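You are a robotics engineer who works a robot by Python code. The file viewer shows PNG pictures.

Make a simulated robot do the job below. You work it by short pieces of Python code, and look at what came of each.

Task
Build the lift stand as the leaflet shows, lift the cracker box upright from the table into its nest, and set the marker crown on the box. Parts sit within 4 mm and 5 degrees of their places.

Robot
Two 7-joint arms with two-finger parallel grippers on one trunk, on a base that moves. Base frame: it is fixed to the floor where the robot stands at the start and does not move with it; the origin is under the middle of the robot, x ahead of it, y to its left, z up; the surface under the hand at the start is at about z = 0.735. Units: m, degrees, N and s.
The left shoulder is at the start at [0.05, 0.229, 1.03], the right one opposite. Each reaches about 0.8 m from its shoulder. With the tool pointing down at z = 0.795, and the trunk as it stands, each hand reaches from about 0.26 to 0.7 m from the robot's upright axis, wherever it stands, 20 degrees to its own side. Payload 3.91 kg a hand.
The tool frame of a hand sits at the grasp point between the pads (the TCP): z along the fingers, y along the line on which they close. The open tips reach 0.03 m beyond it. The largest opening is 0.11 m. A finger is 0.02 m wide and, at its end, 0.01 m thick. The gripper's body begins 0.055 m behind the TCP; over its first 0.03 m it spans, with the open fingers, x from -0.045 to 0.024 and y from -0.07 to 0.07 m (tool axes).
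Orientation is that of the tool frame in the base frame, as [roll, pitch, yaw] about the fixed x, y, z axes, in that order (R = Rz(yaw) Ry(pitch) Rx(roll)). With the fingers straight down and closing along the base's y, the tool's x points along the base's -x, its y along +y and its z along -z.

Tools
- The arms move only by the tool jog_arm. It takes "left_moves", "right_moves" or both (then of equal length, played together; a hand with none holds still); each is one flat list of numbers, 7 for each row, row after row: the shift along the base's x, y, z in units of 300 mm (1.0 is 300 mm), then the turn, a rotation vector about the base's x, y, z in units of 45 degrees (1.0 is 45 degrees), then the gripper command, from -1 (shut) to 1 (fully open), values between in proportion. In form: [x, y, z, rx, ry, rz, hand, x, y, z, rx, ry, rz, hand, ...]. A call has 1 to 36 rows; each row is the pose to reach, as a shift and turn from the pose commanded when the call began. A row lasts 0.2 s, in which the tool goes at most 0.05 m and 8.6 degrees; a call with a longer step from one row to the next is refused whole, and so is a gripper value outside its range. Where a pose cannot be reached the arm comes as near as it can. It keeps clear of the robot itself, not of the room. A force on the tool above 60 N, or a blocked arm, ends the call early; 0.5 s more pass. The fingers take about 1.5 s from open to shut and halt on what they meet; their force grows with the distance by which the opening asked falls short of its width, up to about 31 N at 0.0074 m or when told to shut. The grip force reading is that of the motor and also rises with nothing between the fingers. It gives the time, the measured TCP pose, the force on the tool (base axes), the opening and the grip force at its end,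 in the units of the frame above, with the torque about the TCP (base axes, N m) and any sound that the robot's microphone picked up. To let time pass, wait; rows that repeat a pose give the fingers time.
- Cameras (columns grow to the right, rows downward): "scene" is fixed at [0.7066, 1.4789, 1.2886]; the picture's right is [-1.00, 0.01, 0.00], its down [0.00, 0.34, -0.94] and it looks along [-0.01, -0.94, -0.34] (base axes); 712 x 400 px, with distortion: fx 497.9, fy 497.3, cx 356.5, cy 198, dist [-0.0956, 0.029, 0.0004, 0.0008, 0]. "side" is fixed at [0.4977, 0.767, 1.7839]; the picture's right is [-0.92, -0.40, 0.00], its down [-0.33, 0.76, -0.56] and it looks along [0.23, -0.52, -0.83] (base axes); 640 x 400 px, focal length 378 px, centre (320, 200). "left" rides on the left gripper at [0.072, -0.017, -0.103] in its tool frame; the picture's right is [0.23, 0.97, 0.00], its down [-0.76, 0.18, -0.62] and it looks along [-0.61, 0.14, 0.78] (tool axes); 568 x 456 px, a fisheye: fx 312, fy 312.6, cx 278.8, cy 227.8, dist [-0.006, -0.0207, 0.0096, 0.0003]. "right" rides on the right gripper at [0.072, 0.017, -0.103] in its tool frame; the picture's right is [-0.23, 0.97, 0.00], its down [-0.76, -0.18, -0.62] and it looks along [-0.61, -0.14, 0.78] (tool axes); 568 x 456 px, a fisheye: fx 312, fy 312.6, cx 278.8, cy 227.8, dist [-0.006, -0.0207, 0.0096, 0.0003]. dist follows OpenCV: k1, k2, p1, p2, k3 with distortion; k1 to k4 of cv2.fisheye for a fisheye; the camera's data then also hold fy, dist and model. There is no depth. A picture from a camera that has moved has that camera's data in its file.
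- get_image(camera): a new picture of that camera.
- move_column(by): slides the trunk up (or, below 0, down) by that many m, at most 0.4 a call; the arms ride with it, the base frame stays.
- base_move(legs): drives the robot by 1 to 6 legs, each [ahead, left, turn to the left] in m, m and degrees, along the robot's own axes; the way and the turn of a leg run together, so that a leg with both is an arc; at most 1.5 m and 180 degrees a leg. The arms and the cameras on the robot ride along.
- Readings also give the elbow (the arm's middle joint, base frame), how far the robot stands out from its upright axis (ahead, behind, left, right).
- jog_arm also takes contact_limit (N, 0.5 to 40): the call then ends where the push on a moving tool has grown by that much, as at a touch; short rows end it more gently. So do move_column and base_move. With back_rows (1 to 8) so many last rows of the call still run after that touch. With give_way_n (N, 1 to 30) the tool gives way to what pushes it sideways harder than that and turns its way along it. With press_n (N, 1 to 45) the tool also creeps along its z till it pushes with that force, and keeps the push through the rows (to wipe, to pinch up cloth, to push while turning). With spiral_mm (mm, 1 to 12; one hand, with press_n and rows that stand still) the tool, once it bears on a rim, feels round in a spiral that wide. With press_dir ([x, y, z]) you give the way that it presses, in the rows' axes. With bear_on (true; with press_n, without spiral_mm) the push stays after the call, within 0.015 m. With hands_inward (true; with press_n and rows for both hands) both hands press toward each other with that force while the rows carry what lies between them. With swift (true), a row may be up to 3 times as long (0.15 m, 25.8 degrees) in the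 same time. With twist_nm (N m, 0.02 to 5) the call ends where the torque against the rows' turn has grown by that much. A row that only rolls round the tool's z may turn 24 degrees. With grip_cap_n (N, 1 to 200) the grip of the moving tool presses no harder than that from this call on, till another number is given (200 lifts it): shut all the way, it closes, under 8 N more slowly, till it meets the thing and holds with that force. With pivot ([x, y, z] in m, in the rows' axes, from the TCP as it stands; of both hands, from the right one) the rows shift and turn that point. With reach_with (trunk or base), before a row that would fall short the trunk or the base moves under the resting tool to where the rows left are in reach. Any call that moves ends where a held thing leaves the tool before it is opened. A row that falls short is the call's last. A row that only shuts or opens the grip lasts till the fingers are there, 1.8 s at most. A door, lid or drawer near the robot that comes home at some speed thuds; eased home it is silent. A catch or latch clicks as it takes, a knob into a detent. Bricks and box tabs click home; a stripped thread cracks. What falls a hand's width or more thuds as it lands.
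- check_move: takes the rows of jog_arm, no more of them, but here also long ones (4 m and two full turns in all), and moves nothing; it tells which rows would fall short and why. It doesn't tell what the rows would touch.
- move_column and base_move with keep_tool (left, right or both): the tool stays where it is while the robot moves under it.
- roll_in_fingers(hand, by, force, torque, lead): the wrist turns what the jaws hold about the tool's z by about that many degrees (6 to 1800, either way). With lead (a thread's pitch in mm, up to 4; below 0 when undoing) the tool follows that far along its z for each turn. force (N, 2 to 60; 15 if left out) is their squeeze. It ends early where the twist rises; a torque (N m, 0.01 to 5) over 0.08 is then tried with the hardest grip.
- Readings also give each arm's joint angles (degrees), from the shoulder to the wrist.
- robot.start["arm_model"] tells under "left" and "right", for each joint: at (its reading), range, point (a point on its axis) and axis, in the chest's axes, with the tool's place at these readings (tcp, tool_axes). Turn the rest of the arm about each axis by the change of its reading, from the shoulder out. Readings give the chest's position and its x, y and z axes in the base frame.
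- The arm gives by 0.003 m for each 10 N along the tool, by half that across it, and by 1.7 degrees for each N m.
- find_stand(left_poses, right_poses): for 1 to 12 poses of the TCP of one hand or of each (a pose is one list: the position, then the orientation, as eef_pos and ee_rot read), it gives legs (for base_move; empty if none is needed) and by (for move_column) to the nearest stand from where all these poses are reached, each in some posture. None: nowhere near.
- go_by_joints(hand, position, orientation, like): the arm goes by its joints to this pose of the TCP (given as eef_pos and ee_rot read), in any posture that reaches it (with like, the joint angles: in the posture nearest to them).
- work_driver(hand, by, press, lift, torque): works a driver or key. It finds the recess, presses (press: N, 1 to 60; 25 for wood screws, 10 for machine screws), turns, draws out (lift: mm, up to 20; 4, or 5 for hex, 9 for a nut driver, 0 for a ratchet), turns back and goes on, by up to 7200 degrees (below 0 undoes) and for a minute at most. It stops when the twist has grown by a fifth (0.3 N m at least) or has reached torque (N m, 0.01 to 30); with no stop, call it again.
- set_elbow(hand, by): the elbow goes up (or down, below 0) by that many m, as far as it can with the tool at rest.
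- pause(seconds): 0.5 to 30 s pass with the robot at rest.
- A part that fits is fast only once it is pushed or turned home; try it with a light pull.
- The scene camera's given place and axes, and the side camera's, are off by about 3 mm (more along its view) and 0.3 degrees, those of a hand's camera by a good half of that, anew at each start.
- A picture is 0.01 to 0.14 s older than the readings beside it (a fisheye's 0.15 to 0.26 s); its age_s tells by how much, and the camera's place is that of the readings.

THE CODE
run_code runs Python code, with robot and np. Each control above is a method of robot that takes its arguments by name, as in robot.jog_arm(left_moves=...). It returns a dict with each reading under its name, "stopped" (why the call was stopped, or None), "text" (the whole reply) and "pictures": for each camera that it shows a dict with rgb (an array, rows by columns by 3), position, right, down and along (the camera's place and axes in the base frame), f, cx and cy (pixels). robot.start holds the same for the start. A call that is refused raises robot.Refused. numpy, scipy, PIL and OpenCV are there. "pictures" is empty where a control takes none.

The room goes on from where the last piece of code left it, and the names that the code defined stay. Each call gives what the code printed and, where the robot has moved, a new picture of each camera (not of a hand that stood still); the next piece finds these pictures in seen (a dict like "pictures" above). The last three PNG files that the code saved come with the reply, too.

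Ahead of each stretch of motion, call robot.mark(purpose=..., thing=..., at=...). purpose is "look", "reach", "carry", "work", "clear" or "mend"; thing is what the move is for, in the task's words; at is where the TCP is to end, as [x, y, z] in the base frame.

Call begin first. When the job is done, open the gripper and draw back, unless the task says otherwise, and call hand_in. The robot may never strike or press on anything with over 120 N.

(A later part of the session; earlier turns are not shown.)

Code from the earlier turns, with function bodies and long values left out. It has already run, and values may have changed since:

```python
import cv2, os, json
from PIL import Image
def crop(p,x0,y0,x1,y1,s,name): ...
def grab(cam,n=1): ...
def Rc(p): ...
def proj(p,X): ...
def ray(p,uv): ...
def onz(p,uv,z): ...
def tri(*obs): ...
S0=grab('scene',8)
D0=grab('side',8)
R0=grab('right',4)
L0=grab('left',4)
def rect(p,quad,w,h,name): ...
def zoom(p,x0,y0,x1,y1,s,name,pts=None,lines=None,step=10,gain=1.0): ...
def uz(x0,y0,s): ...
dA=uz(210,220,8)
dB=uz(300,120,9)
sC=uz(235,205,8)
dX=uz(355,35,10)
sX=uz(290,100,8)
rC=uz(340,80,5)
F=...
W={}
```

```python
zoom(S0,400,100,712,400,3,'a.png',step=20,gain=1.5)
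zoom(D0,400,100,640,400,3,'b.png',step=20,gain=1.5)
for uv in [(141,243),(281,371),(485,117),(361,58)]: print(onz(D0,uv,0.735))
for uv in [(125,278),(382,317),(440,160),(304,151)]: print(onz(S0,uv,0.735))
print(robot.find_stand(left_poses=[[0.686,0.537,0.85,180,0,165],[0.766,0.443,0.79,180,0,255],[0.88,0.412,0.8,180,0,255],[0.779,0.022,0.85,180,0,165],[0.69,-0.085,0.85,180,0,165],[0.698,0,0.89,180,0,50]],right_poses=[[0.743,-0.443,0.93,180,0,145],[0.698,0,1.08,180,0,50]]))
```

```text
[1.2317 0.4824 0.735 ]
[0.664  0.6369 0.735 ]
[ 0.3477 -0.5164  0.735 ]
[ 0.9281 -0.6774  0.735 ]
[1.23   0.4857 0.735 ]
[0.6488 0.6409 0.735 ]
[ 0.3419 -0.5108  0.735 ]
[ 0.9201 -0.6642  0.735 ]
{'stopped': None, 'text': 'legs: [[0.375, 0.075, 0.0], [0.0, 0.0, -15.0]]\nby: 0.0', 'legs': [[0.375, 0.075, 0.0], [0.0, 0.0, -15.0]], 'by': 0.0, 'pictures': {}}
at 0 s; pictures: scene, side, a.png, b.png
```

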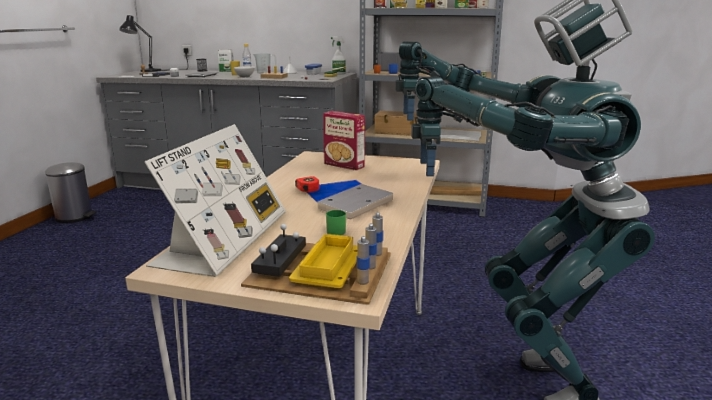

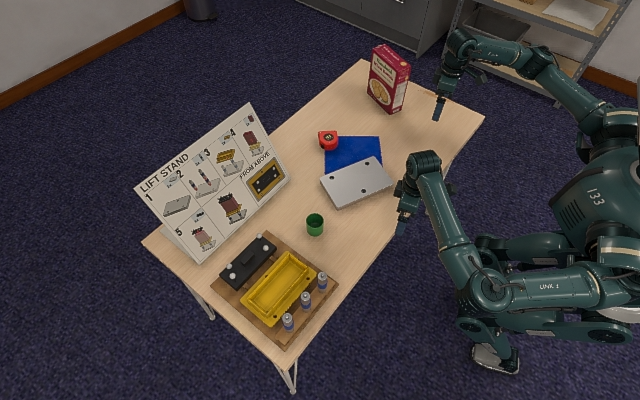

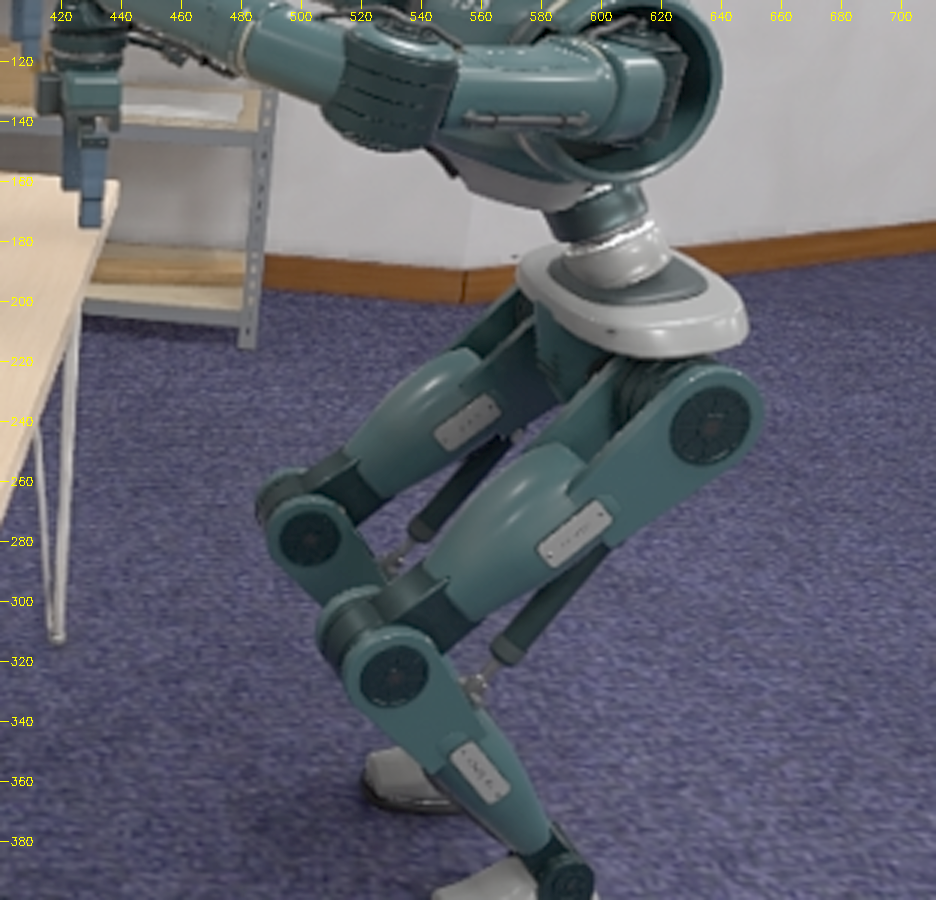

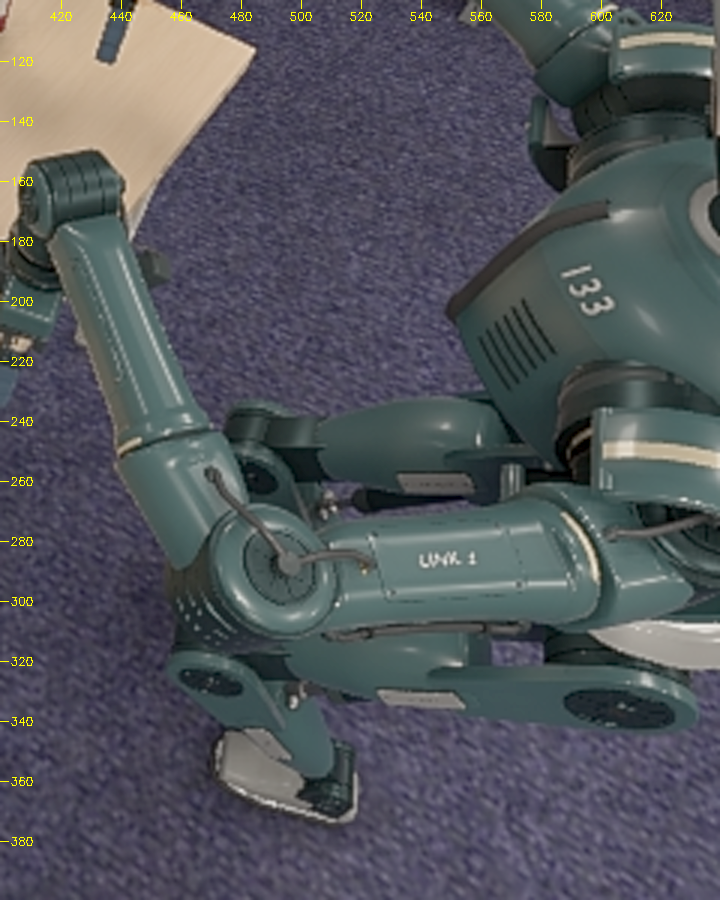

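```python
from scipy.spatial.transform import Rotation as Rot
from scipy.optimize import least_squares
AM=robot.start['arm_model']
def fk(h,q):
    m=AM[h]; R=np.eye(3); t=np.zeros(3); pts=[]
    for i in range(7):
        a=np.array(m['axis'][i]); a=a/np.linalg.norm(a); p=np.array(m['point'][i])
        pts.append(R@p+t)
        Ri=Rot.from_rotvec(a*np.radians(q[i]-m['at'][i])).as_matrix()
        t=R@(p-Ri@p)+t; R=R@Ri
    return R@np.array(m['tcp'])+t, R@np.array(m['tool_axes']).T, pts
def Rz(a): return Rot.from_euler('z',a,degrees=True).as_matrix()
def Rdown(psi): # psi: heading in which the hand camera looks (0 at the start)
    return Rot.from_euler('xyz',[180,0,180+psi],degrees=True).as_matrix()
def ik(h,p,R,stand,q0=None,w=2e-5):
    x,y,hd,cz=stand
    pc=Rz(-hd)@(np.array(p)-[x,y,cz]); Rcx=Rz(-hd)@R
    m=AM[h]; rg=np.array(m['range']); q0=np.array(m['at'] if q0 is None else q0,float)
    wq=np.array([1,1,1,.3,1,1,0.01])
    def f(q):
        P_,R_,_=fk(h,q); return np.r_[P_-pc,0.2*Rot.from_matrix(R_@Rcx.T).as_rotvec(),w*wq*(q-np.array(m['at']))]
    s=least_squares(f,np.clip(q0,rg[:,0]+2.1,rg[:,1]-2.1),bounds=(rg[:,0]+2,rg[:,1]-2))
    return s.x,np.linalg.norm(s.fun[:6])
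def T2B(xp,yp): return (Rz(-15.1)@[xp,yp,0])[:2]
for sp in [(0.25,0.16),(0.24,0.2)]:
  b=T2B(*sp); print('stand',b)
  for cz in [1.03,1.15,1.22]:
    st=(b[0],b[1],-15,cz); print(' cz',cz)
    for nm,h,p,psi,j7 in [('post1','left',[.65,.403,.84],-15,-120),('post3','left',[.686,.537,.84],-15,-120),('nest','left',[.766,.443,.79],-105,-160),('nest','left',[.766,.443,.79],75,-60),('crown','left',[.88,.412,.80],75,-60),('holeA','left',[.779,.022,.84],-15,-120),('holeB','left',[.69,-.085,.84],-15,-120),('nestput','left',[.698,0,.89],230,130),('nestput','left',[.698,0,.89],50,-60),('crownput','left',[.698,0,1.13],230,130),('box','right',[.743,-.443,.93],54,-160),('box','right',[.743,-.443,.93],-126,0),('boxput','right',[.698,0,1.1],-40,-60)]:
        q0=list(AM[h]['at']); q0[6]=j7
        q,e=ik(h,p,Rdown(psi),st,q0); print('   ',nm,psi,np.round(q),round(e,4))
```

```text
stand [0.283  0.0893]
 cz 1.03
    post1 -15 [  91.  102.  -91.  133.  -90.   90. -149.] 0.0
    post3 -15 [  76.  108.  -80.  113.  -90.   86. -170.] 0.0188
    nest -105 [ 114.   67. -145.  128. -132.   75. -170.] 0.1751
    nest 75 [ 85.  87. -93. 104. -93.  81. -72.] 0.0
    crown 75 [ 84.  66. -89.  76. -91.  85. -79.] 0.0
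    holeA -15 [  88.   21.  -87.   85.  -92.   92. -116.] 0.0
    holeB -15 [  88.    3.  -88.   82.  -92.   92. -101.] 0.0
    nestput 230 [ 93.  19. -84.  98. -87.  96. 144.] 0.0
    nestput 50 [ 93.  19. -84.  98. -87.  96. -36.] 0.0
    crownput 230 [122.  11. -80.  72. -63. 113. 134.] 0.0
    box 54 [ 133.   45. -145.  101. -100.   58. -170.] 0.1587
    box -126 [ 95.  43. -80.  53. -95. 103. -59.] 0.0
    boxput -40 [115.   5. -75.  71. -70. 113. -81.] 0.0
 cz 1.15
    post1 -15 [  77.   96. -104.  128. -106.   68. -145.] 0.0
    post3 -15 [  27.  104.  -63.  108.  -90.   54. -170.] 0.0105
    nest -105 [  90.   74. -145.  108. -162.   36. -170.] 0.1325
    nest 75 [  72.   80. -101.   96.  -97.   62.  -72.] 0.0
    crown 75 [ 71.  60. -92.  68. -92.  70. -81.] 0.0
    holeA -15 [  77.   20.  -93.   81. -101.   81. -118.] 0.0
    holeB -15 [  77.    2.  -95.   78. -102.   82. -103.] 0.0
    nestput 230 [ 81.  19. -92.  97. -99.  86. 144.] 0.0
    nestput 50 [ 81.  19. -92.  97. -99.  86. -36.] 0.0
    crownput 230 [104.  16. -77.  90. -76. 107. 142.] 0.0
    box 54 [ 117.   45. -145.   97. -110.   48. -170.] 0.1342
    box -126 [ 83.  44. -82.  56. -96.  90. -58.] 0.0
    boxput -40 [ 99.   9. -75.  87. -82. 107. -75.] 0.0
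 cz 1.22
    post1 -15 [  69.   89. -109.  120. -114.   56. -141.] 0.0
    post3 -15 [  -7.   99.  -40.  101.  -91.   42. -170.] 0.0059
    nest -105 [  82.   68. -145.   95. -162.   20. -170.] 0.101
    nest 75 [  63.   73. -102.   87.  -98.   52.  -72.] 0.0
    crown 75 [ 63.  54. -91.  58. -91.  62. -85.] 0.0
    holeA -15 [  71.   17.  -96.   73. -105.   74. -120.] 0.0
    holeB -15 [  70.    0.  -99.   70. -106.   75. -106.] 0.0
    nestput 230 [  75.   18.  -96.   93. -105.   80.  142.] 0.0
    nestput 50 [  75.   18.  -96.   93. -105.   80.  -38.] 0.0
    crownput 230 [ 97.  18. -81.  96. -82. 101. 144.] 0.0
    box 54 [ 107.   44. -145.   91. -115.   41. -170.] 0.1219
    box -126 [ 76.  42. -83.  52. -97.  82. -60.] 0.0
    boxput -40 [ 92.  11. -79.  91. -88. 101. -74.] 0.0
stand [0.2838 0.1306]
 cz 1.03
    post1 -15 [  90.   95.  -90.  136.  -90.   90. -139.] 0.0
    post3 -15 [  91.  106.  -91.  116.  -90.   90. -169.] 0.0
    nest -105 [ 116.   63. -145.  130. -127.   73. -170.] 0.1556
    nest 75 [ 84.  83. -93. 108. -93.  82. -65.] 0.0
    crown 75 [ 84.  62. -89.  79. -92.  86. -73.] 0.0
    holeA -15 [  88.   14.  -88.   78.  -92.   92. -116.] 0.0
    holeB -15 [  89.   -5.  -88.   72.  -92.   91. -104.] 0.0
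    nestput 230 [ 93.  11. -85.  90. -87.  96. 144.] 0.0
    nestput 50 [ 93.  11. -85.  90. -87.  96. -36.] 0.0
    crownput 230 [121.   3. -80.  63. -65. 113. 133.] 0.0
    box 54 [ 131.   48. -145.   98. -105.   57. -170.] 0.1726
    box -126 [ 96.  40. -82.  40. -96. 102. -69.] 0.0
    boxput -40 [115.  11. -77.  75. -69. 113. -84.] 0.0
 cz 1.15
    post1 -15 [  76.   90. -103.  130. -109.   70. -136.] 0.0
    post3 -15 [  80.  101. -105.  112.  -98.   67. -167.] 0.0
    nest -105 [  94.   66. -145.  114. -151.   47. -170.] 0.1211
    nest 75 [  71.   76. -100.  100. -100.   63.  -64.] 0.0
    crown 75 [ 72.  57. -92.  71. -94.  71. -75.] 0.0
    holeA -15 [  77.   12.  -93.   73. -100.   81. -118.] 0.0
    holeB -15 [  77.   -6.  -95.   66. -100.   81. -106.] 0.0
    nestput 230 [ 82.  11. -92.  89. -98.  86. 143.] 0.0
    nestput 50 [ 82.  11. -92.  89. -98.  86. -37.] 0.0
    crownput 230 [105.   9. -78.  82. -77. 106. 142.] 0.0
    box 54 [ 115.   48. -145.   94. -115.   46. -170.] 0.1475
    box -126 [ 84.  42. -82.  44. -96.  89. -68.] 0.0
    boxput -40 [ 98.  15. -75.  90. -82. 107. -78.] 0.0
 cz 1.22
    post1 -15 [  67.   83. -108.  123. -117.   59. -132.] 0.0
    post3 -15 [  72.   93. -110.  105. -100.   53. -165.] 0.0
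    nest -105 [  84.   64. -145.  101. -159.   28. -170.] 0.0948
    nest 75 [  63.   70. -101.   91. -102.   54.  -64.] 0.0
    crown 75 [ 64.  51. -92.  61. -94.  63. -79.] 0.0
    holeA -15 [  71.    9.  -96.   65. -104.   74. -121.] 0.0
    holeB -15 [  70.   -9.  -99.   58. -104.   75. -109.] 0.0
    nestput 230 [  75.   10.  -96.   85. -104.   80.  142.] 0.0
    nestput 50 [  75.   10.  -96.   85. -104.   80.  -38.] 0.0
    crownput 230 [ 98.  10. -82.  88. -83. 100. 143.] 0.0
    box 54 [ 106.   47. -145.   88. -120.   38. -170.] 0.1344
    box -126 [ 77.  40. -83.  39. -96.  82. -70.] 0.0
    boxput -40 [ 91.  17. -79.  95. -88. 101. -77.] 0.0
at 0 s; pictures: none, as the robot has not moved
```

```python
dL=uz(125,90,6); sL=uz(130,110,6)
for a,b in [((48,592),(88,308)),((746,72),(628,82)),((998,530),(932,607)),((445,1050),(518,995))]:
    print(tri((D0,dL(*a)),(S0,sL(*b))))
b=T2B(0.24,0.18); print(b)
def show(r):
    print(r['text'])
# arc leg: chord is turned by half the turn
robot.mark(purpose='reach',thing='first post of the lift stand',at=[0.811,0.14,1.05])
r=robot.move_column(by=0.12); print(r['stopped'],r['left_eef_pos'],r['right_eef_pos'],r['chest position'],r['stands out'])
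th=np.radians(-15); c=Rz(7.5)[:2,:2]@b*( (th/2)/np.sin(th/2) ); print(c)
r=robot.base_move(legs=[[float(c[0]),float(c[1]),-15.0]]); show(r); last=r
```

```text
(array([1.1659, 0.4354, 1.0001]), [array([0.62, 0.3 ]), array([-0.67, -0.38])])
(array([1.0557, 0.0305, 1.0009]), [array([0.41, 0.27]), array([-0.44, -0.23])])
(array([0.9138, 0.0666, 0.7371]), [array([0.43, 0.27]), array([-0.55, -0.21])])
(array([1.0224, 0.4724, 0.7367]), [array([0.58, 0.32]), array([-0.8 , -0.32])])
[0.2786 0.1113]
None [0.5086, 0.1671, 1.0481] [0.5218, -0.2126, 1.1237] [0.0005, 0.0002, 1.1506] [0.57, 0.295, 0.455, 0.462]
[0.2624 0.1471]
t: 4.3
left_eef_pos: [0.8144, 0.1385, 1.0499]
left_ee_rot: [-179.9, 0.0, 164.8]
left_wrist_force: [0.0, -0.4, -1.1]
left_moment: [0.03, -0.02, -0.04]
left_gripper_width: 0.1102
left_gripper_force: 0.0
left_joint angles: [96.0, 34.7, -82.7, 86.8, -85.5, 101.0, -127.1]
left_elbow: [0.6867, 0.4071, 1.1814]
right_eef_pos: [0.7279, -0.2297, 1.126]
right_ee_rot: [-180.0, -0.1, 164.8]
right_wrist_force: [0.0, -0.3, -0.2]
right_moment: [0.0, 0.0, 0.0]
right_gripper_width: 0.1099
right_gripper_force: 0.1
right_joint angles: [100.1, 35.3, -75.2, 77.9, -85.9, 111.8, -135.6]
right_elbow: [0.4756, -0.3472, 1.2004]
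trunk travel left (down, up): [-0.371, 0.132]
robot x, y, heading: [0.2758, 0.1142, -15.2]
stands out: [0.569, 0.295, 0.455, 0.462]
chest position: [0.2806, 0.111, 1.1518]
chest axes: [[0.9651, -0.2618, 0.0005], [0.2618, 0.9651, 0.0003], [-0.0006, -0.0002, 1.0]]
at 4 s; pictures: scene, right, left, side
```

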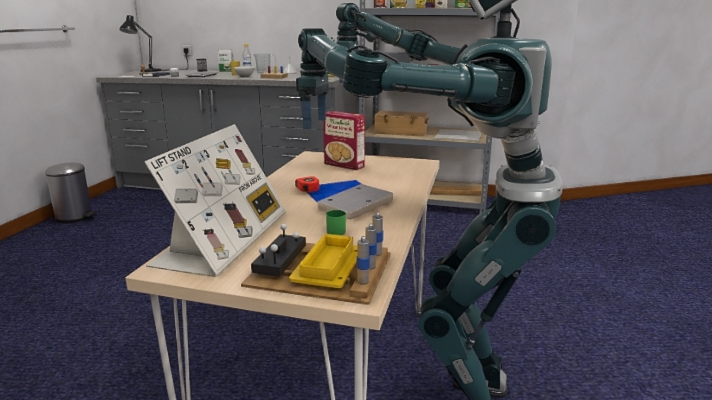

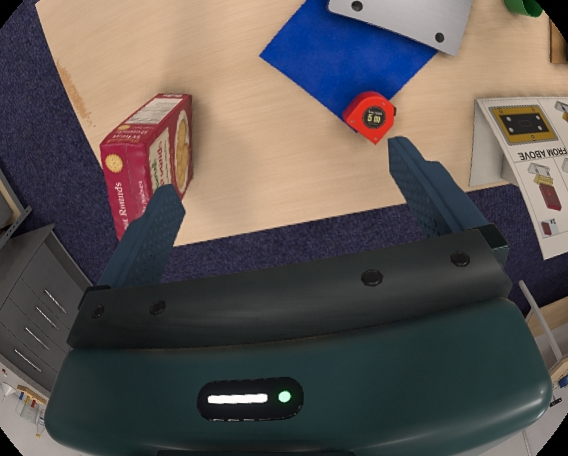

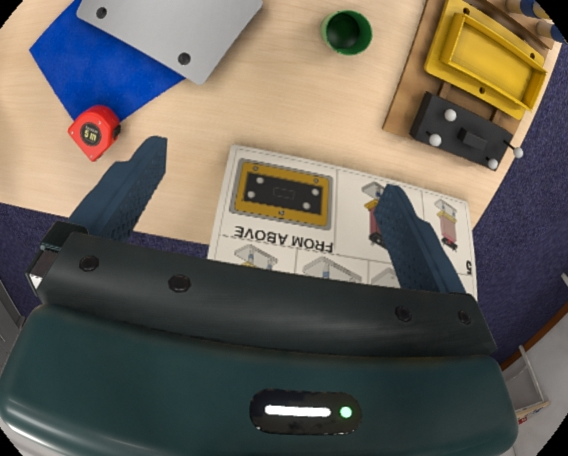

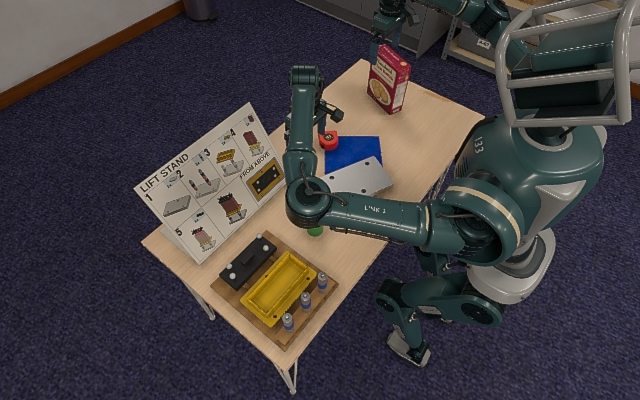

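```python
L1=grab('left',6); R1=grab('right',6)
TL=np.array([1.1659,0.4354,1.0001]);TR=np.array([1.0557,0.0305,1.0009]);BR=np.array([0.9138,0.0666,0.7371]);BL=np.array([1.0224,0.4724,0.7367])
def ortho(p,o,ex,ey,w,h,name=None):
    g=np.stack(np.meshgrid(np.arange(w),np.arange(h)),-1).reshape(-1,2)
    X=np.array(o)+g[:,:1]*np.array(ex)+g[:,1:]*np.array(ey)
    uv=proj(p,X).reshape(h,w,2).astype(np.float32)
    im=cv2.remap(p['rgb'],uv[...,0],uv[...,1],cv2.INTER_CUBIC)
    if name: Image.fromarray(im).save(name)
    return im
ortho(L1,(TL*.6+BL*.4),(TR-TL)/1500,(BL-TL)/1070,1500,660,'a.png')
pts=np.array([W[k] for k in W])
zoom(L1,300,0,568,190,5,'b.png',pts=proj(L1,pts))
zoom(L1,20,0,290,170,5,'c.png',pts=proj(L1,pts))
```

```text
at 4 s; pictures: a.png, b.png, c.png
```

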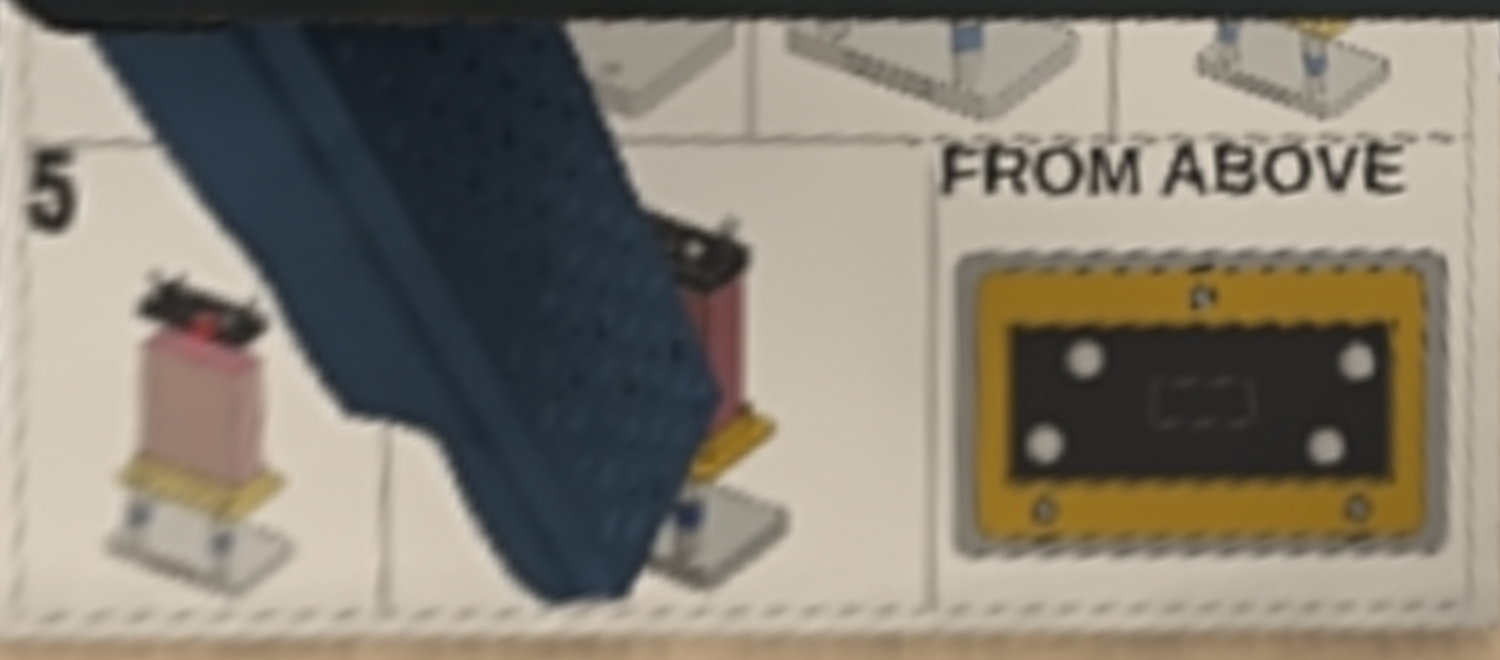

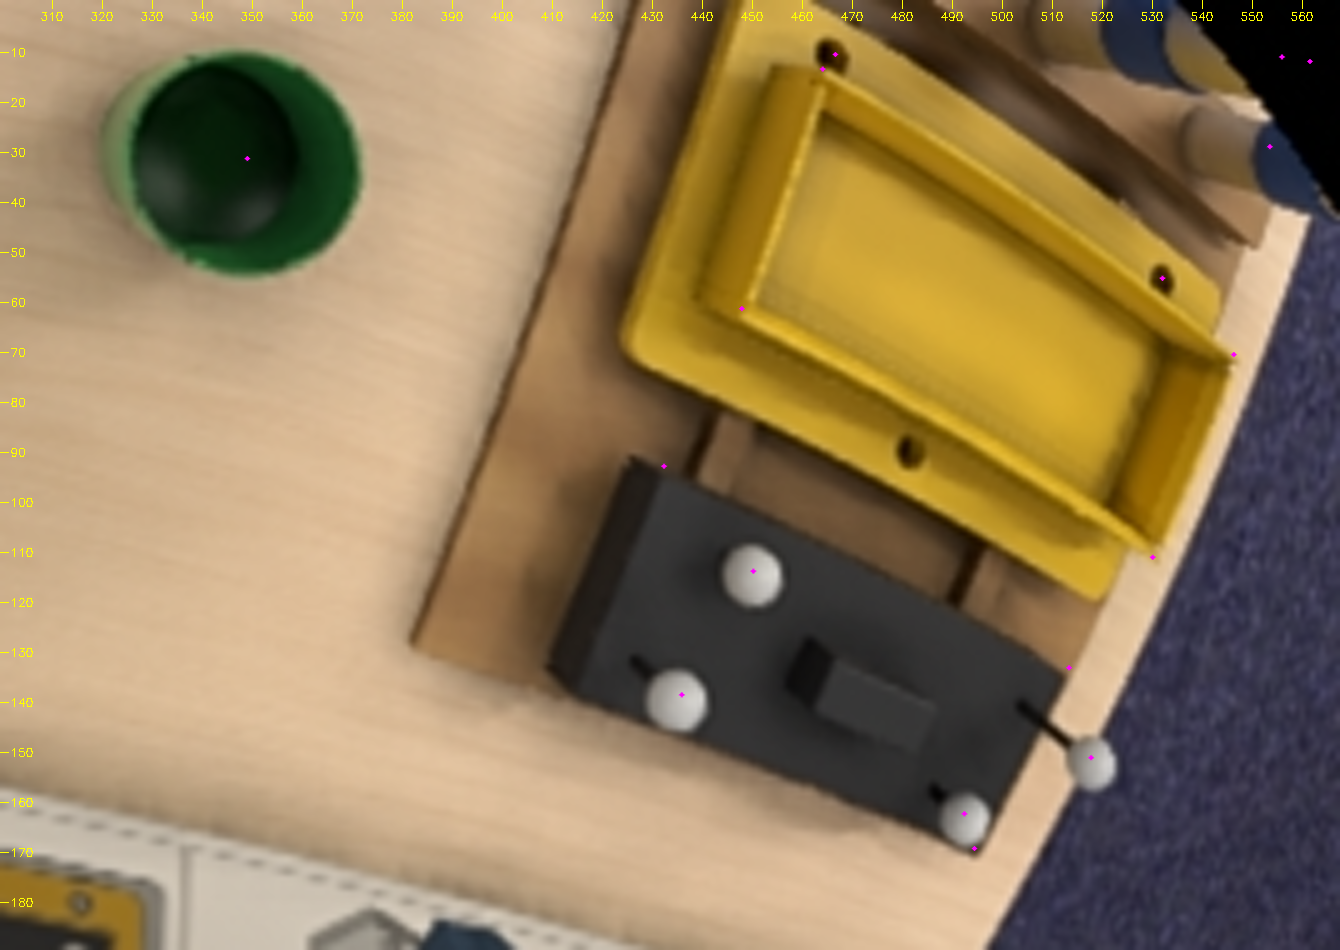

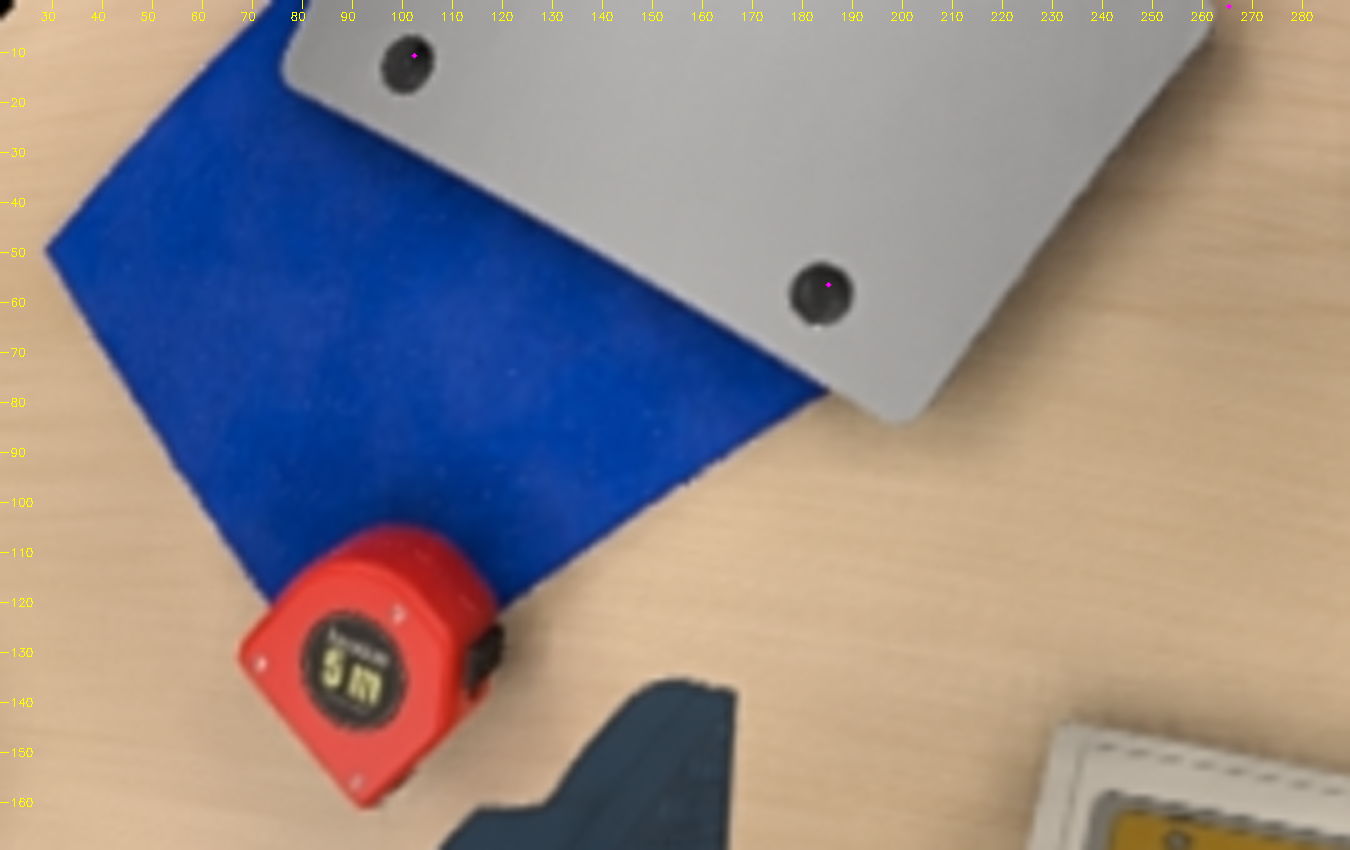

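```python
from scipy.spatial.transform import Slerp
from scipy.interpolate import PchipInterpolator
def pose(r,h): return np.array(r[h+'_eef_pos']),Rot.from_euler('xyz',r[h+'_ee_rot'],degrees=True).as_matrix()
def psi_of(R): return np.degrees(np.arctan2(-R[1,0],-R[0,0]))
CMD={}
for h in ('left','right'):
    p,R=pose(last,h); CMD[h]=dict(p=p,psi=-15.2,g=1.0)
def g_of(w): return float(np.clip(w/0.055-1,-1,1))
def path(h,wps,vmax=0.04,wmax=7.5,hold=0,rad=0.03,nmin=2):
    """wps: list of (pos,psi,grip); corners rounded; smooth start and stop. returns list of (pos,psi,g)"""
    c=CMD[h]; K=np.array([np.r_[c['p'],c['psi'],c['g']]]+[np.r_[p,a,g] for p,a,g in wps])
    pts=[K[0]]
    for i in range(1,len(K)-1):
        a,b,d=K[i-1],K[i],K[i+1]
        la=np.linalg.norm((b-a)[:3]); lb=np.linalg.norm((d-b)[:3])
        p0=b+(a-b)*min(.5,rad/max(la,1e-6)); p2=b+(d-b)*min(.5,rad/max(lb,1e-6))
        for t in np.linspace(0,1,12): pts.append((1-t)**2*p0+2*t*(1-t)*b+t*t*p2)
    pts.append(K[-1]); pts=np.array(pts)
    d=np.diff(pts,axis=0); cost=np.maximum(np.linalg.norm(d[:,:3],axis=1)/vmax,np.abs(d[:,3])/wmax)+1e-9
    s=np.r_[0,np.cumsum(cost)]; Ltot=s[-1]
    n=max(nmin,int(np.ceil(Ltot+2)))
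    v=np.ones(n); 
    if n>=5: v[0]=v[-1]=.35; v[1]=v[-2]=.75
    elif n>=3: v[0]=v[-1]=.55
    u=np.cumsum(v)/v.sum()*Ltot
    out=np.stack([np.interp(u,s,pts[:,k]) for k in range(5)],1)
    return np.vstack([out]+[out[-1:]]*hold)
def rows(h,tr):
    c=CMD[h]; o=[]
    for k in tr: o+=list((k[:3]-c['p'])/.3)+[0,0,(k[3]-c['psi'])/45,float(np.clip(k[4],-1,1))]
    return [float(x) for x in o]
def brief(r,h):
    print('t',r['t'],'stop:',r['stopped'],'|',h,r[h+'_eef_pos'],r[h+'_ee_rot'],'F',r[h+'_wrist_force'],'M',r[h+'_moment'],'w',r[h+'_gripper_width'],r[h+'_gripper_force'],'q',r[h+'_joint angles'],'chest',r['chest position'][2])
    known=('t:','left_','right_','trunk travel','robot x','stands out','chest ')
    for l in r['text'].split('\n'):
        if l.strip() and not l.startswith(known): print('   >',l)
def play(h,tr,**kw):
    global last
    r=robot.jog_arm(**{h+'_moves':rows(h,tr)},**kw); last=r
    if r['stopped'] or 'press_n' in kw or 'give_way_n' in kw:
        p,R=pose(r,h); a=psi_of(R); a+=360*round((tr[-1][3]-a)/360); CMD[h]=dict(p=p,psi=a,g=tr[-1][4])
    else: CMD[h]=dict(p=np.array(tr[-1][:3]),psi=tr[-1][3],g=tr[-1][4])
    brief(r,h); return r
def go(h,wps,vmax=0.04,wmax=7.5,hold=0,rad=0.03,nmin=2,**kw): return play(h,path(h,wps,vmax,wmax,hold,rad,nmin),**kw)
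def chk(h,wps,**kw):
    tr=path(h,wps,**kw); print(len(tr),robot.check_move(**{h+'_moves':rows(h,tr)})['text'])
def grip(h,g,**kw):
    c=CMD[h]; return play(h,np.array([np.r_[c['p'],c['psi'],g]]),**kw)
def snap(h,n=5):
    p=grab(h,n); p['tp'],p['tR']=pose(last,h); p['hand']=h; return p
for p,h in ((L1,'left'),(R1,'right')): p['tp'],p['tR']=pose(last,h); p['hand']=h
for p,h in ((L0,'left'),(R0,'right')): p['tp'],p['tR']=pose(robot.start,h); p['hand']=h
POST=[np.array([0.6510,0.4025]),np.array([0.6690,0.4697]),np.array([0.6872,0.5372])]
wp=[([*POST[0],0.97],15,g_of(.06)),([*POST[0],0.91],15,g_of(.056))]
chk('left',wp,rad=.06)
robot.mark(purpose='reach',thing='first post of the lift stand',at=[*POST[0],0.845])
go('left',wp,rad=.06)
L2=snap('left')
zoom(L2,140,40,440,270,4,'a.png',pts=proj(L2,pts))
```

```text
12 every row is in reach
t 7.1 stop: None | left [0.6507, 0.4035, 0.9077] [179.9, 0.2, -164.9] F [-0.8, 0.4, -0.4] M [-0.01, 0.01, 0.01] w 0.0556 0.0 q [76.6, 97.2, -89.5, 133.4, -97.8, 79.6, -112.9] chest 1.1507
   > left joints allow a turn about the tool's z of: [50.0, -280.0]
at 7 s; pictures: scene, left, side, a.png
```

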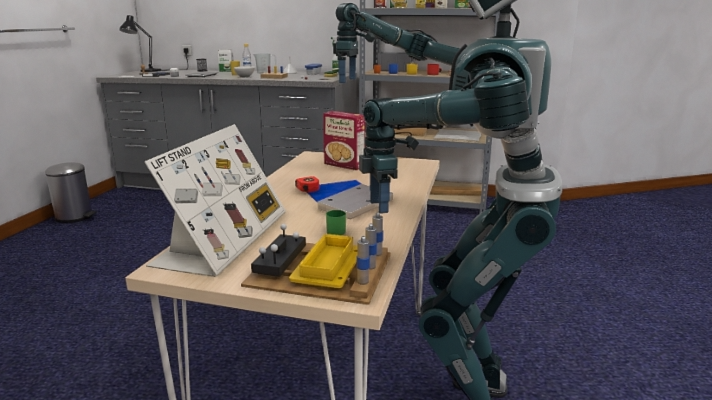

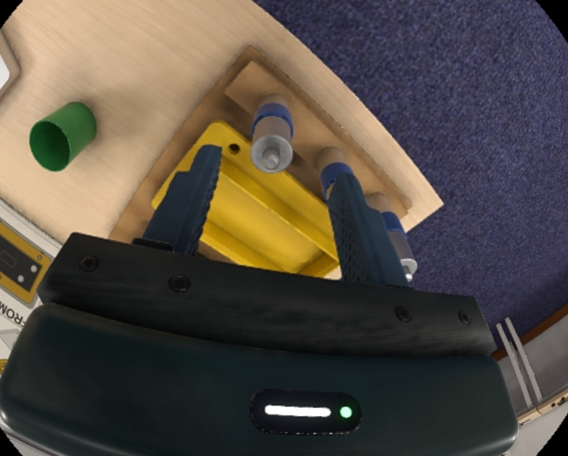

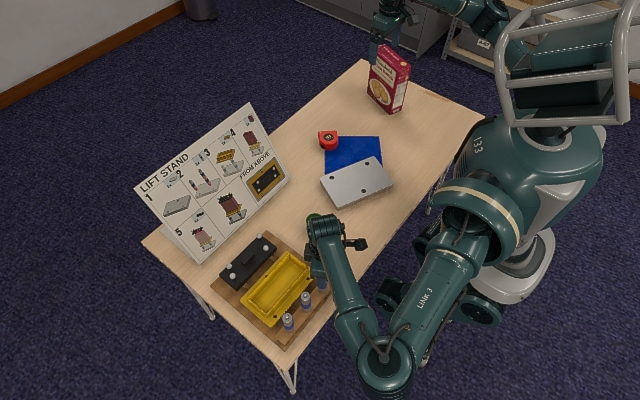

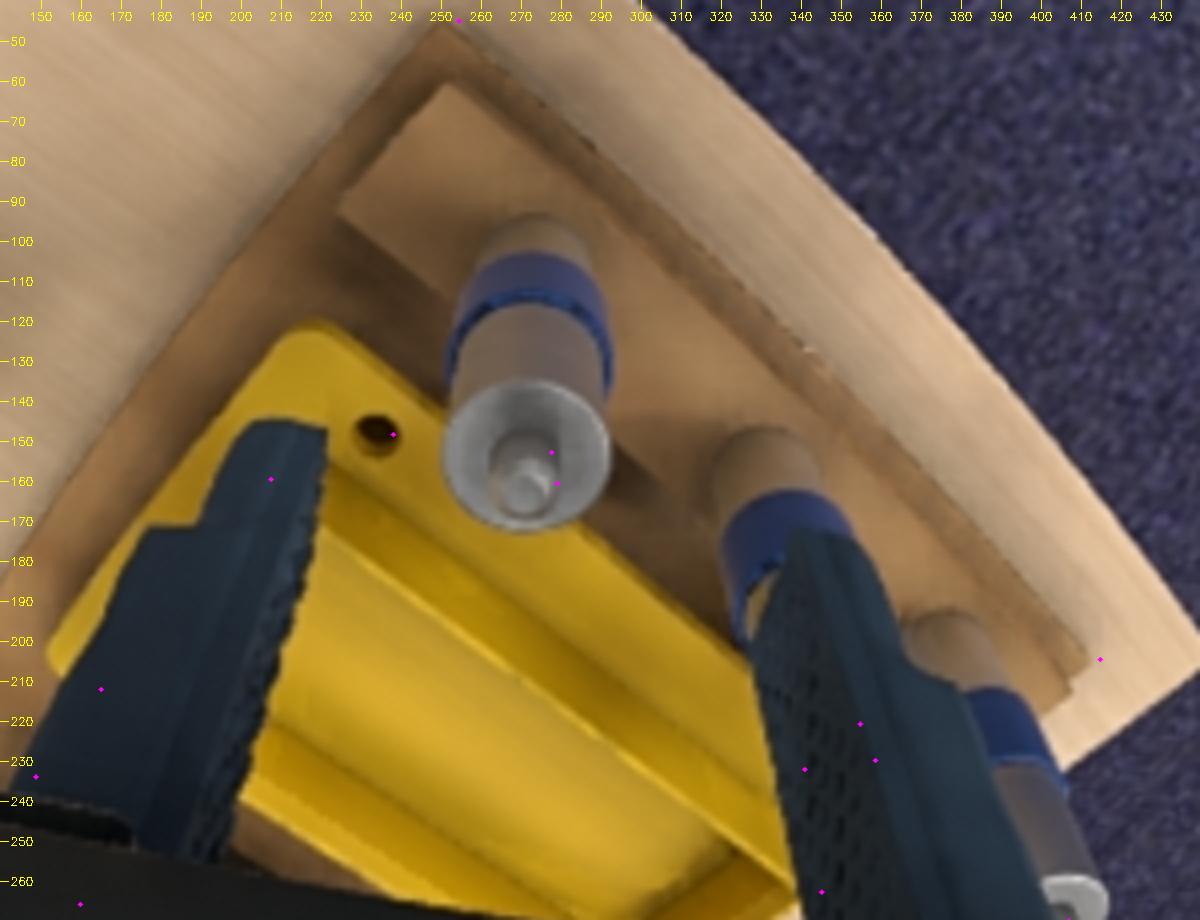

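```python
from scipy.ndimage import map_coordinates, gaussian_filter
def samp(p,X):
    uv=proj(p,X.reshape(-1,3)); im=p['rgb'].astype(float)
    return np.stack([map_coordinates(im[...,c],[uv[:,1],uv[:,0]],order=3,mode='nearest') for c in range(3)],-1).reshape(X.shape[:-1]+(3,))
def fitc(p,X0,r0,dr=None,arc=(0,360),n=48,sign=0,it=3,fixr=False):
    X0=np.array(X0,float); a=np.radians(np.linspace(*arc,n,endpoint=False)); e=np.c_[np.cos(a),np.sin(a),0*a]
    dr=dr or r0*.45; r=r0
    for k in range(it):
        rr=np.linspace(r-dr,r+dr,41)
        I=samp(p,X0+rr[None,:,None]*e[:,None,:])
        G=np.gradient(I,axis=1)
        g=np.linalg.norm(G,axis=2) if sign==0 else np.maximum(sign*G.sum(2),0)
        g=np.maximum(g-0.5*g.max(1,keepdims=True),0)**2+1e-12
        re=(g*rr).sum(1)/g.sum(1); Q=X0[:2]+re[:,None]*e[:,:2]
        s=least_squares(lambda v:np.linalg.norm(Q-v[:2],axis=1)-(r0 if fixr else v[2]),np.r_[X0[:2],r],loss='soft_l1',f_scale=2e-4)
        X0[:2]=s.x[:2]; r=r0 if fixr else s.x[2]; dr*=.8
    return X0,r,np.std(s.fun)
def blob(p,uv,r,sign):
    im=p['rgb'].astype(float).mean(2); u,v=uv
    for k in range(4):
        yy,xx=np.mgrid[0:im.shape[0],0:im.shape[1]]; d=np.hypot(xx-u,yy-v)
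        bg=np.median(im[(d>r)&(d<r+1.5)]); w=np.maximum(sign*(im-bg),0)*(d<=r); w=np.minimum(w,0.6*w.max()); w[w<0.15*w.max()]=0
        u=(w*xx).sum()/w.sum(); v=(w*yy).sum()/w.sum()
    return np.array([u,v])
zoom(L2,170,125,380,230,6,'a.png',gain=1.8)
zoom(L1,120,120,450,230,4,'b.png',gain=1.8)
zoom(R1,120,120,450,230,4,'c.png',gain=1.8)
for p in (L1,L2,R1):
    print('cam in tool',p['tR'].T@(p['position']-p['tp']), (p['tR'].T@Rc(p).T).T.ravel())
for w,p in ((.1102,L1),(.0556,L2),(.1099,R1)):
    print(proj(p,[p['tp']+p['tR']@[x,s*w/2,.03] for s in (-1,1) for x in (.01,-.01)]))
```

```text
cam in tool [ 0.0717 -0.0168 -0.105 ] [ 0.2283  0.9736 -0.0017 -0.7611  0.1774 -0.6239 -0.6071  0.1437  0.7815]
cam in tool [ 0.0729 -0.0168 -0.1049] [ 0.2262  0.9741  0.0017 -0.7622  0.1781 -0.6223 -0.6065  0.1395  0.7828]
cam in tool [ 0.0723  0.0167 -0.1035] [-0.2275  0.9738 -0.0019 -0.7605 -0.1789 -0.6242 -0.6082 -0.1405  0.7812]
[[170.1161 134.8589]
 [168.0057 170.8141]
 [386.5168 180.2332]
 [372.1021 210.7736]]
[[226.3826 147.0836]
 [220.8442 182.671 ]
 [338.632  170.7288]
 [326.3268 203.3498]]
[[169.978  182.6079]
 [184.5656 213.1904]
 [387.1888 136.9619]
 [389.2251 173.0088]]
at 7 s; pictures: a.png, b.png, c.png
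```

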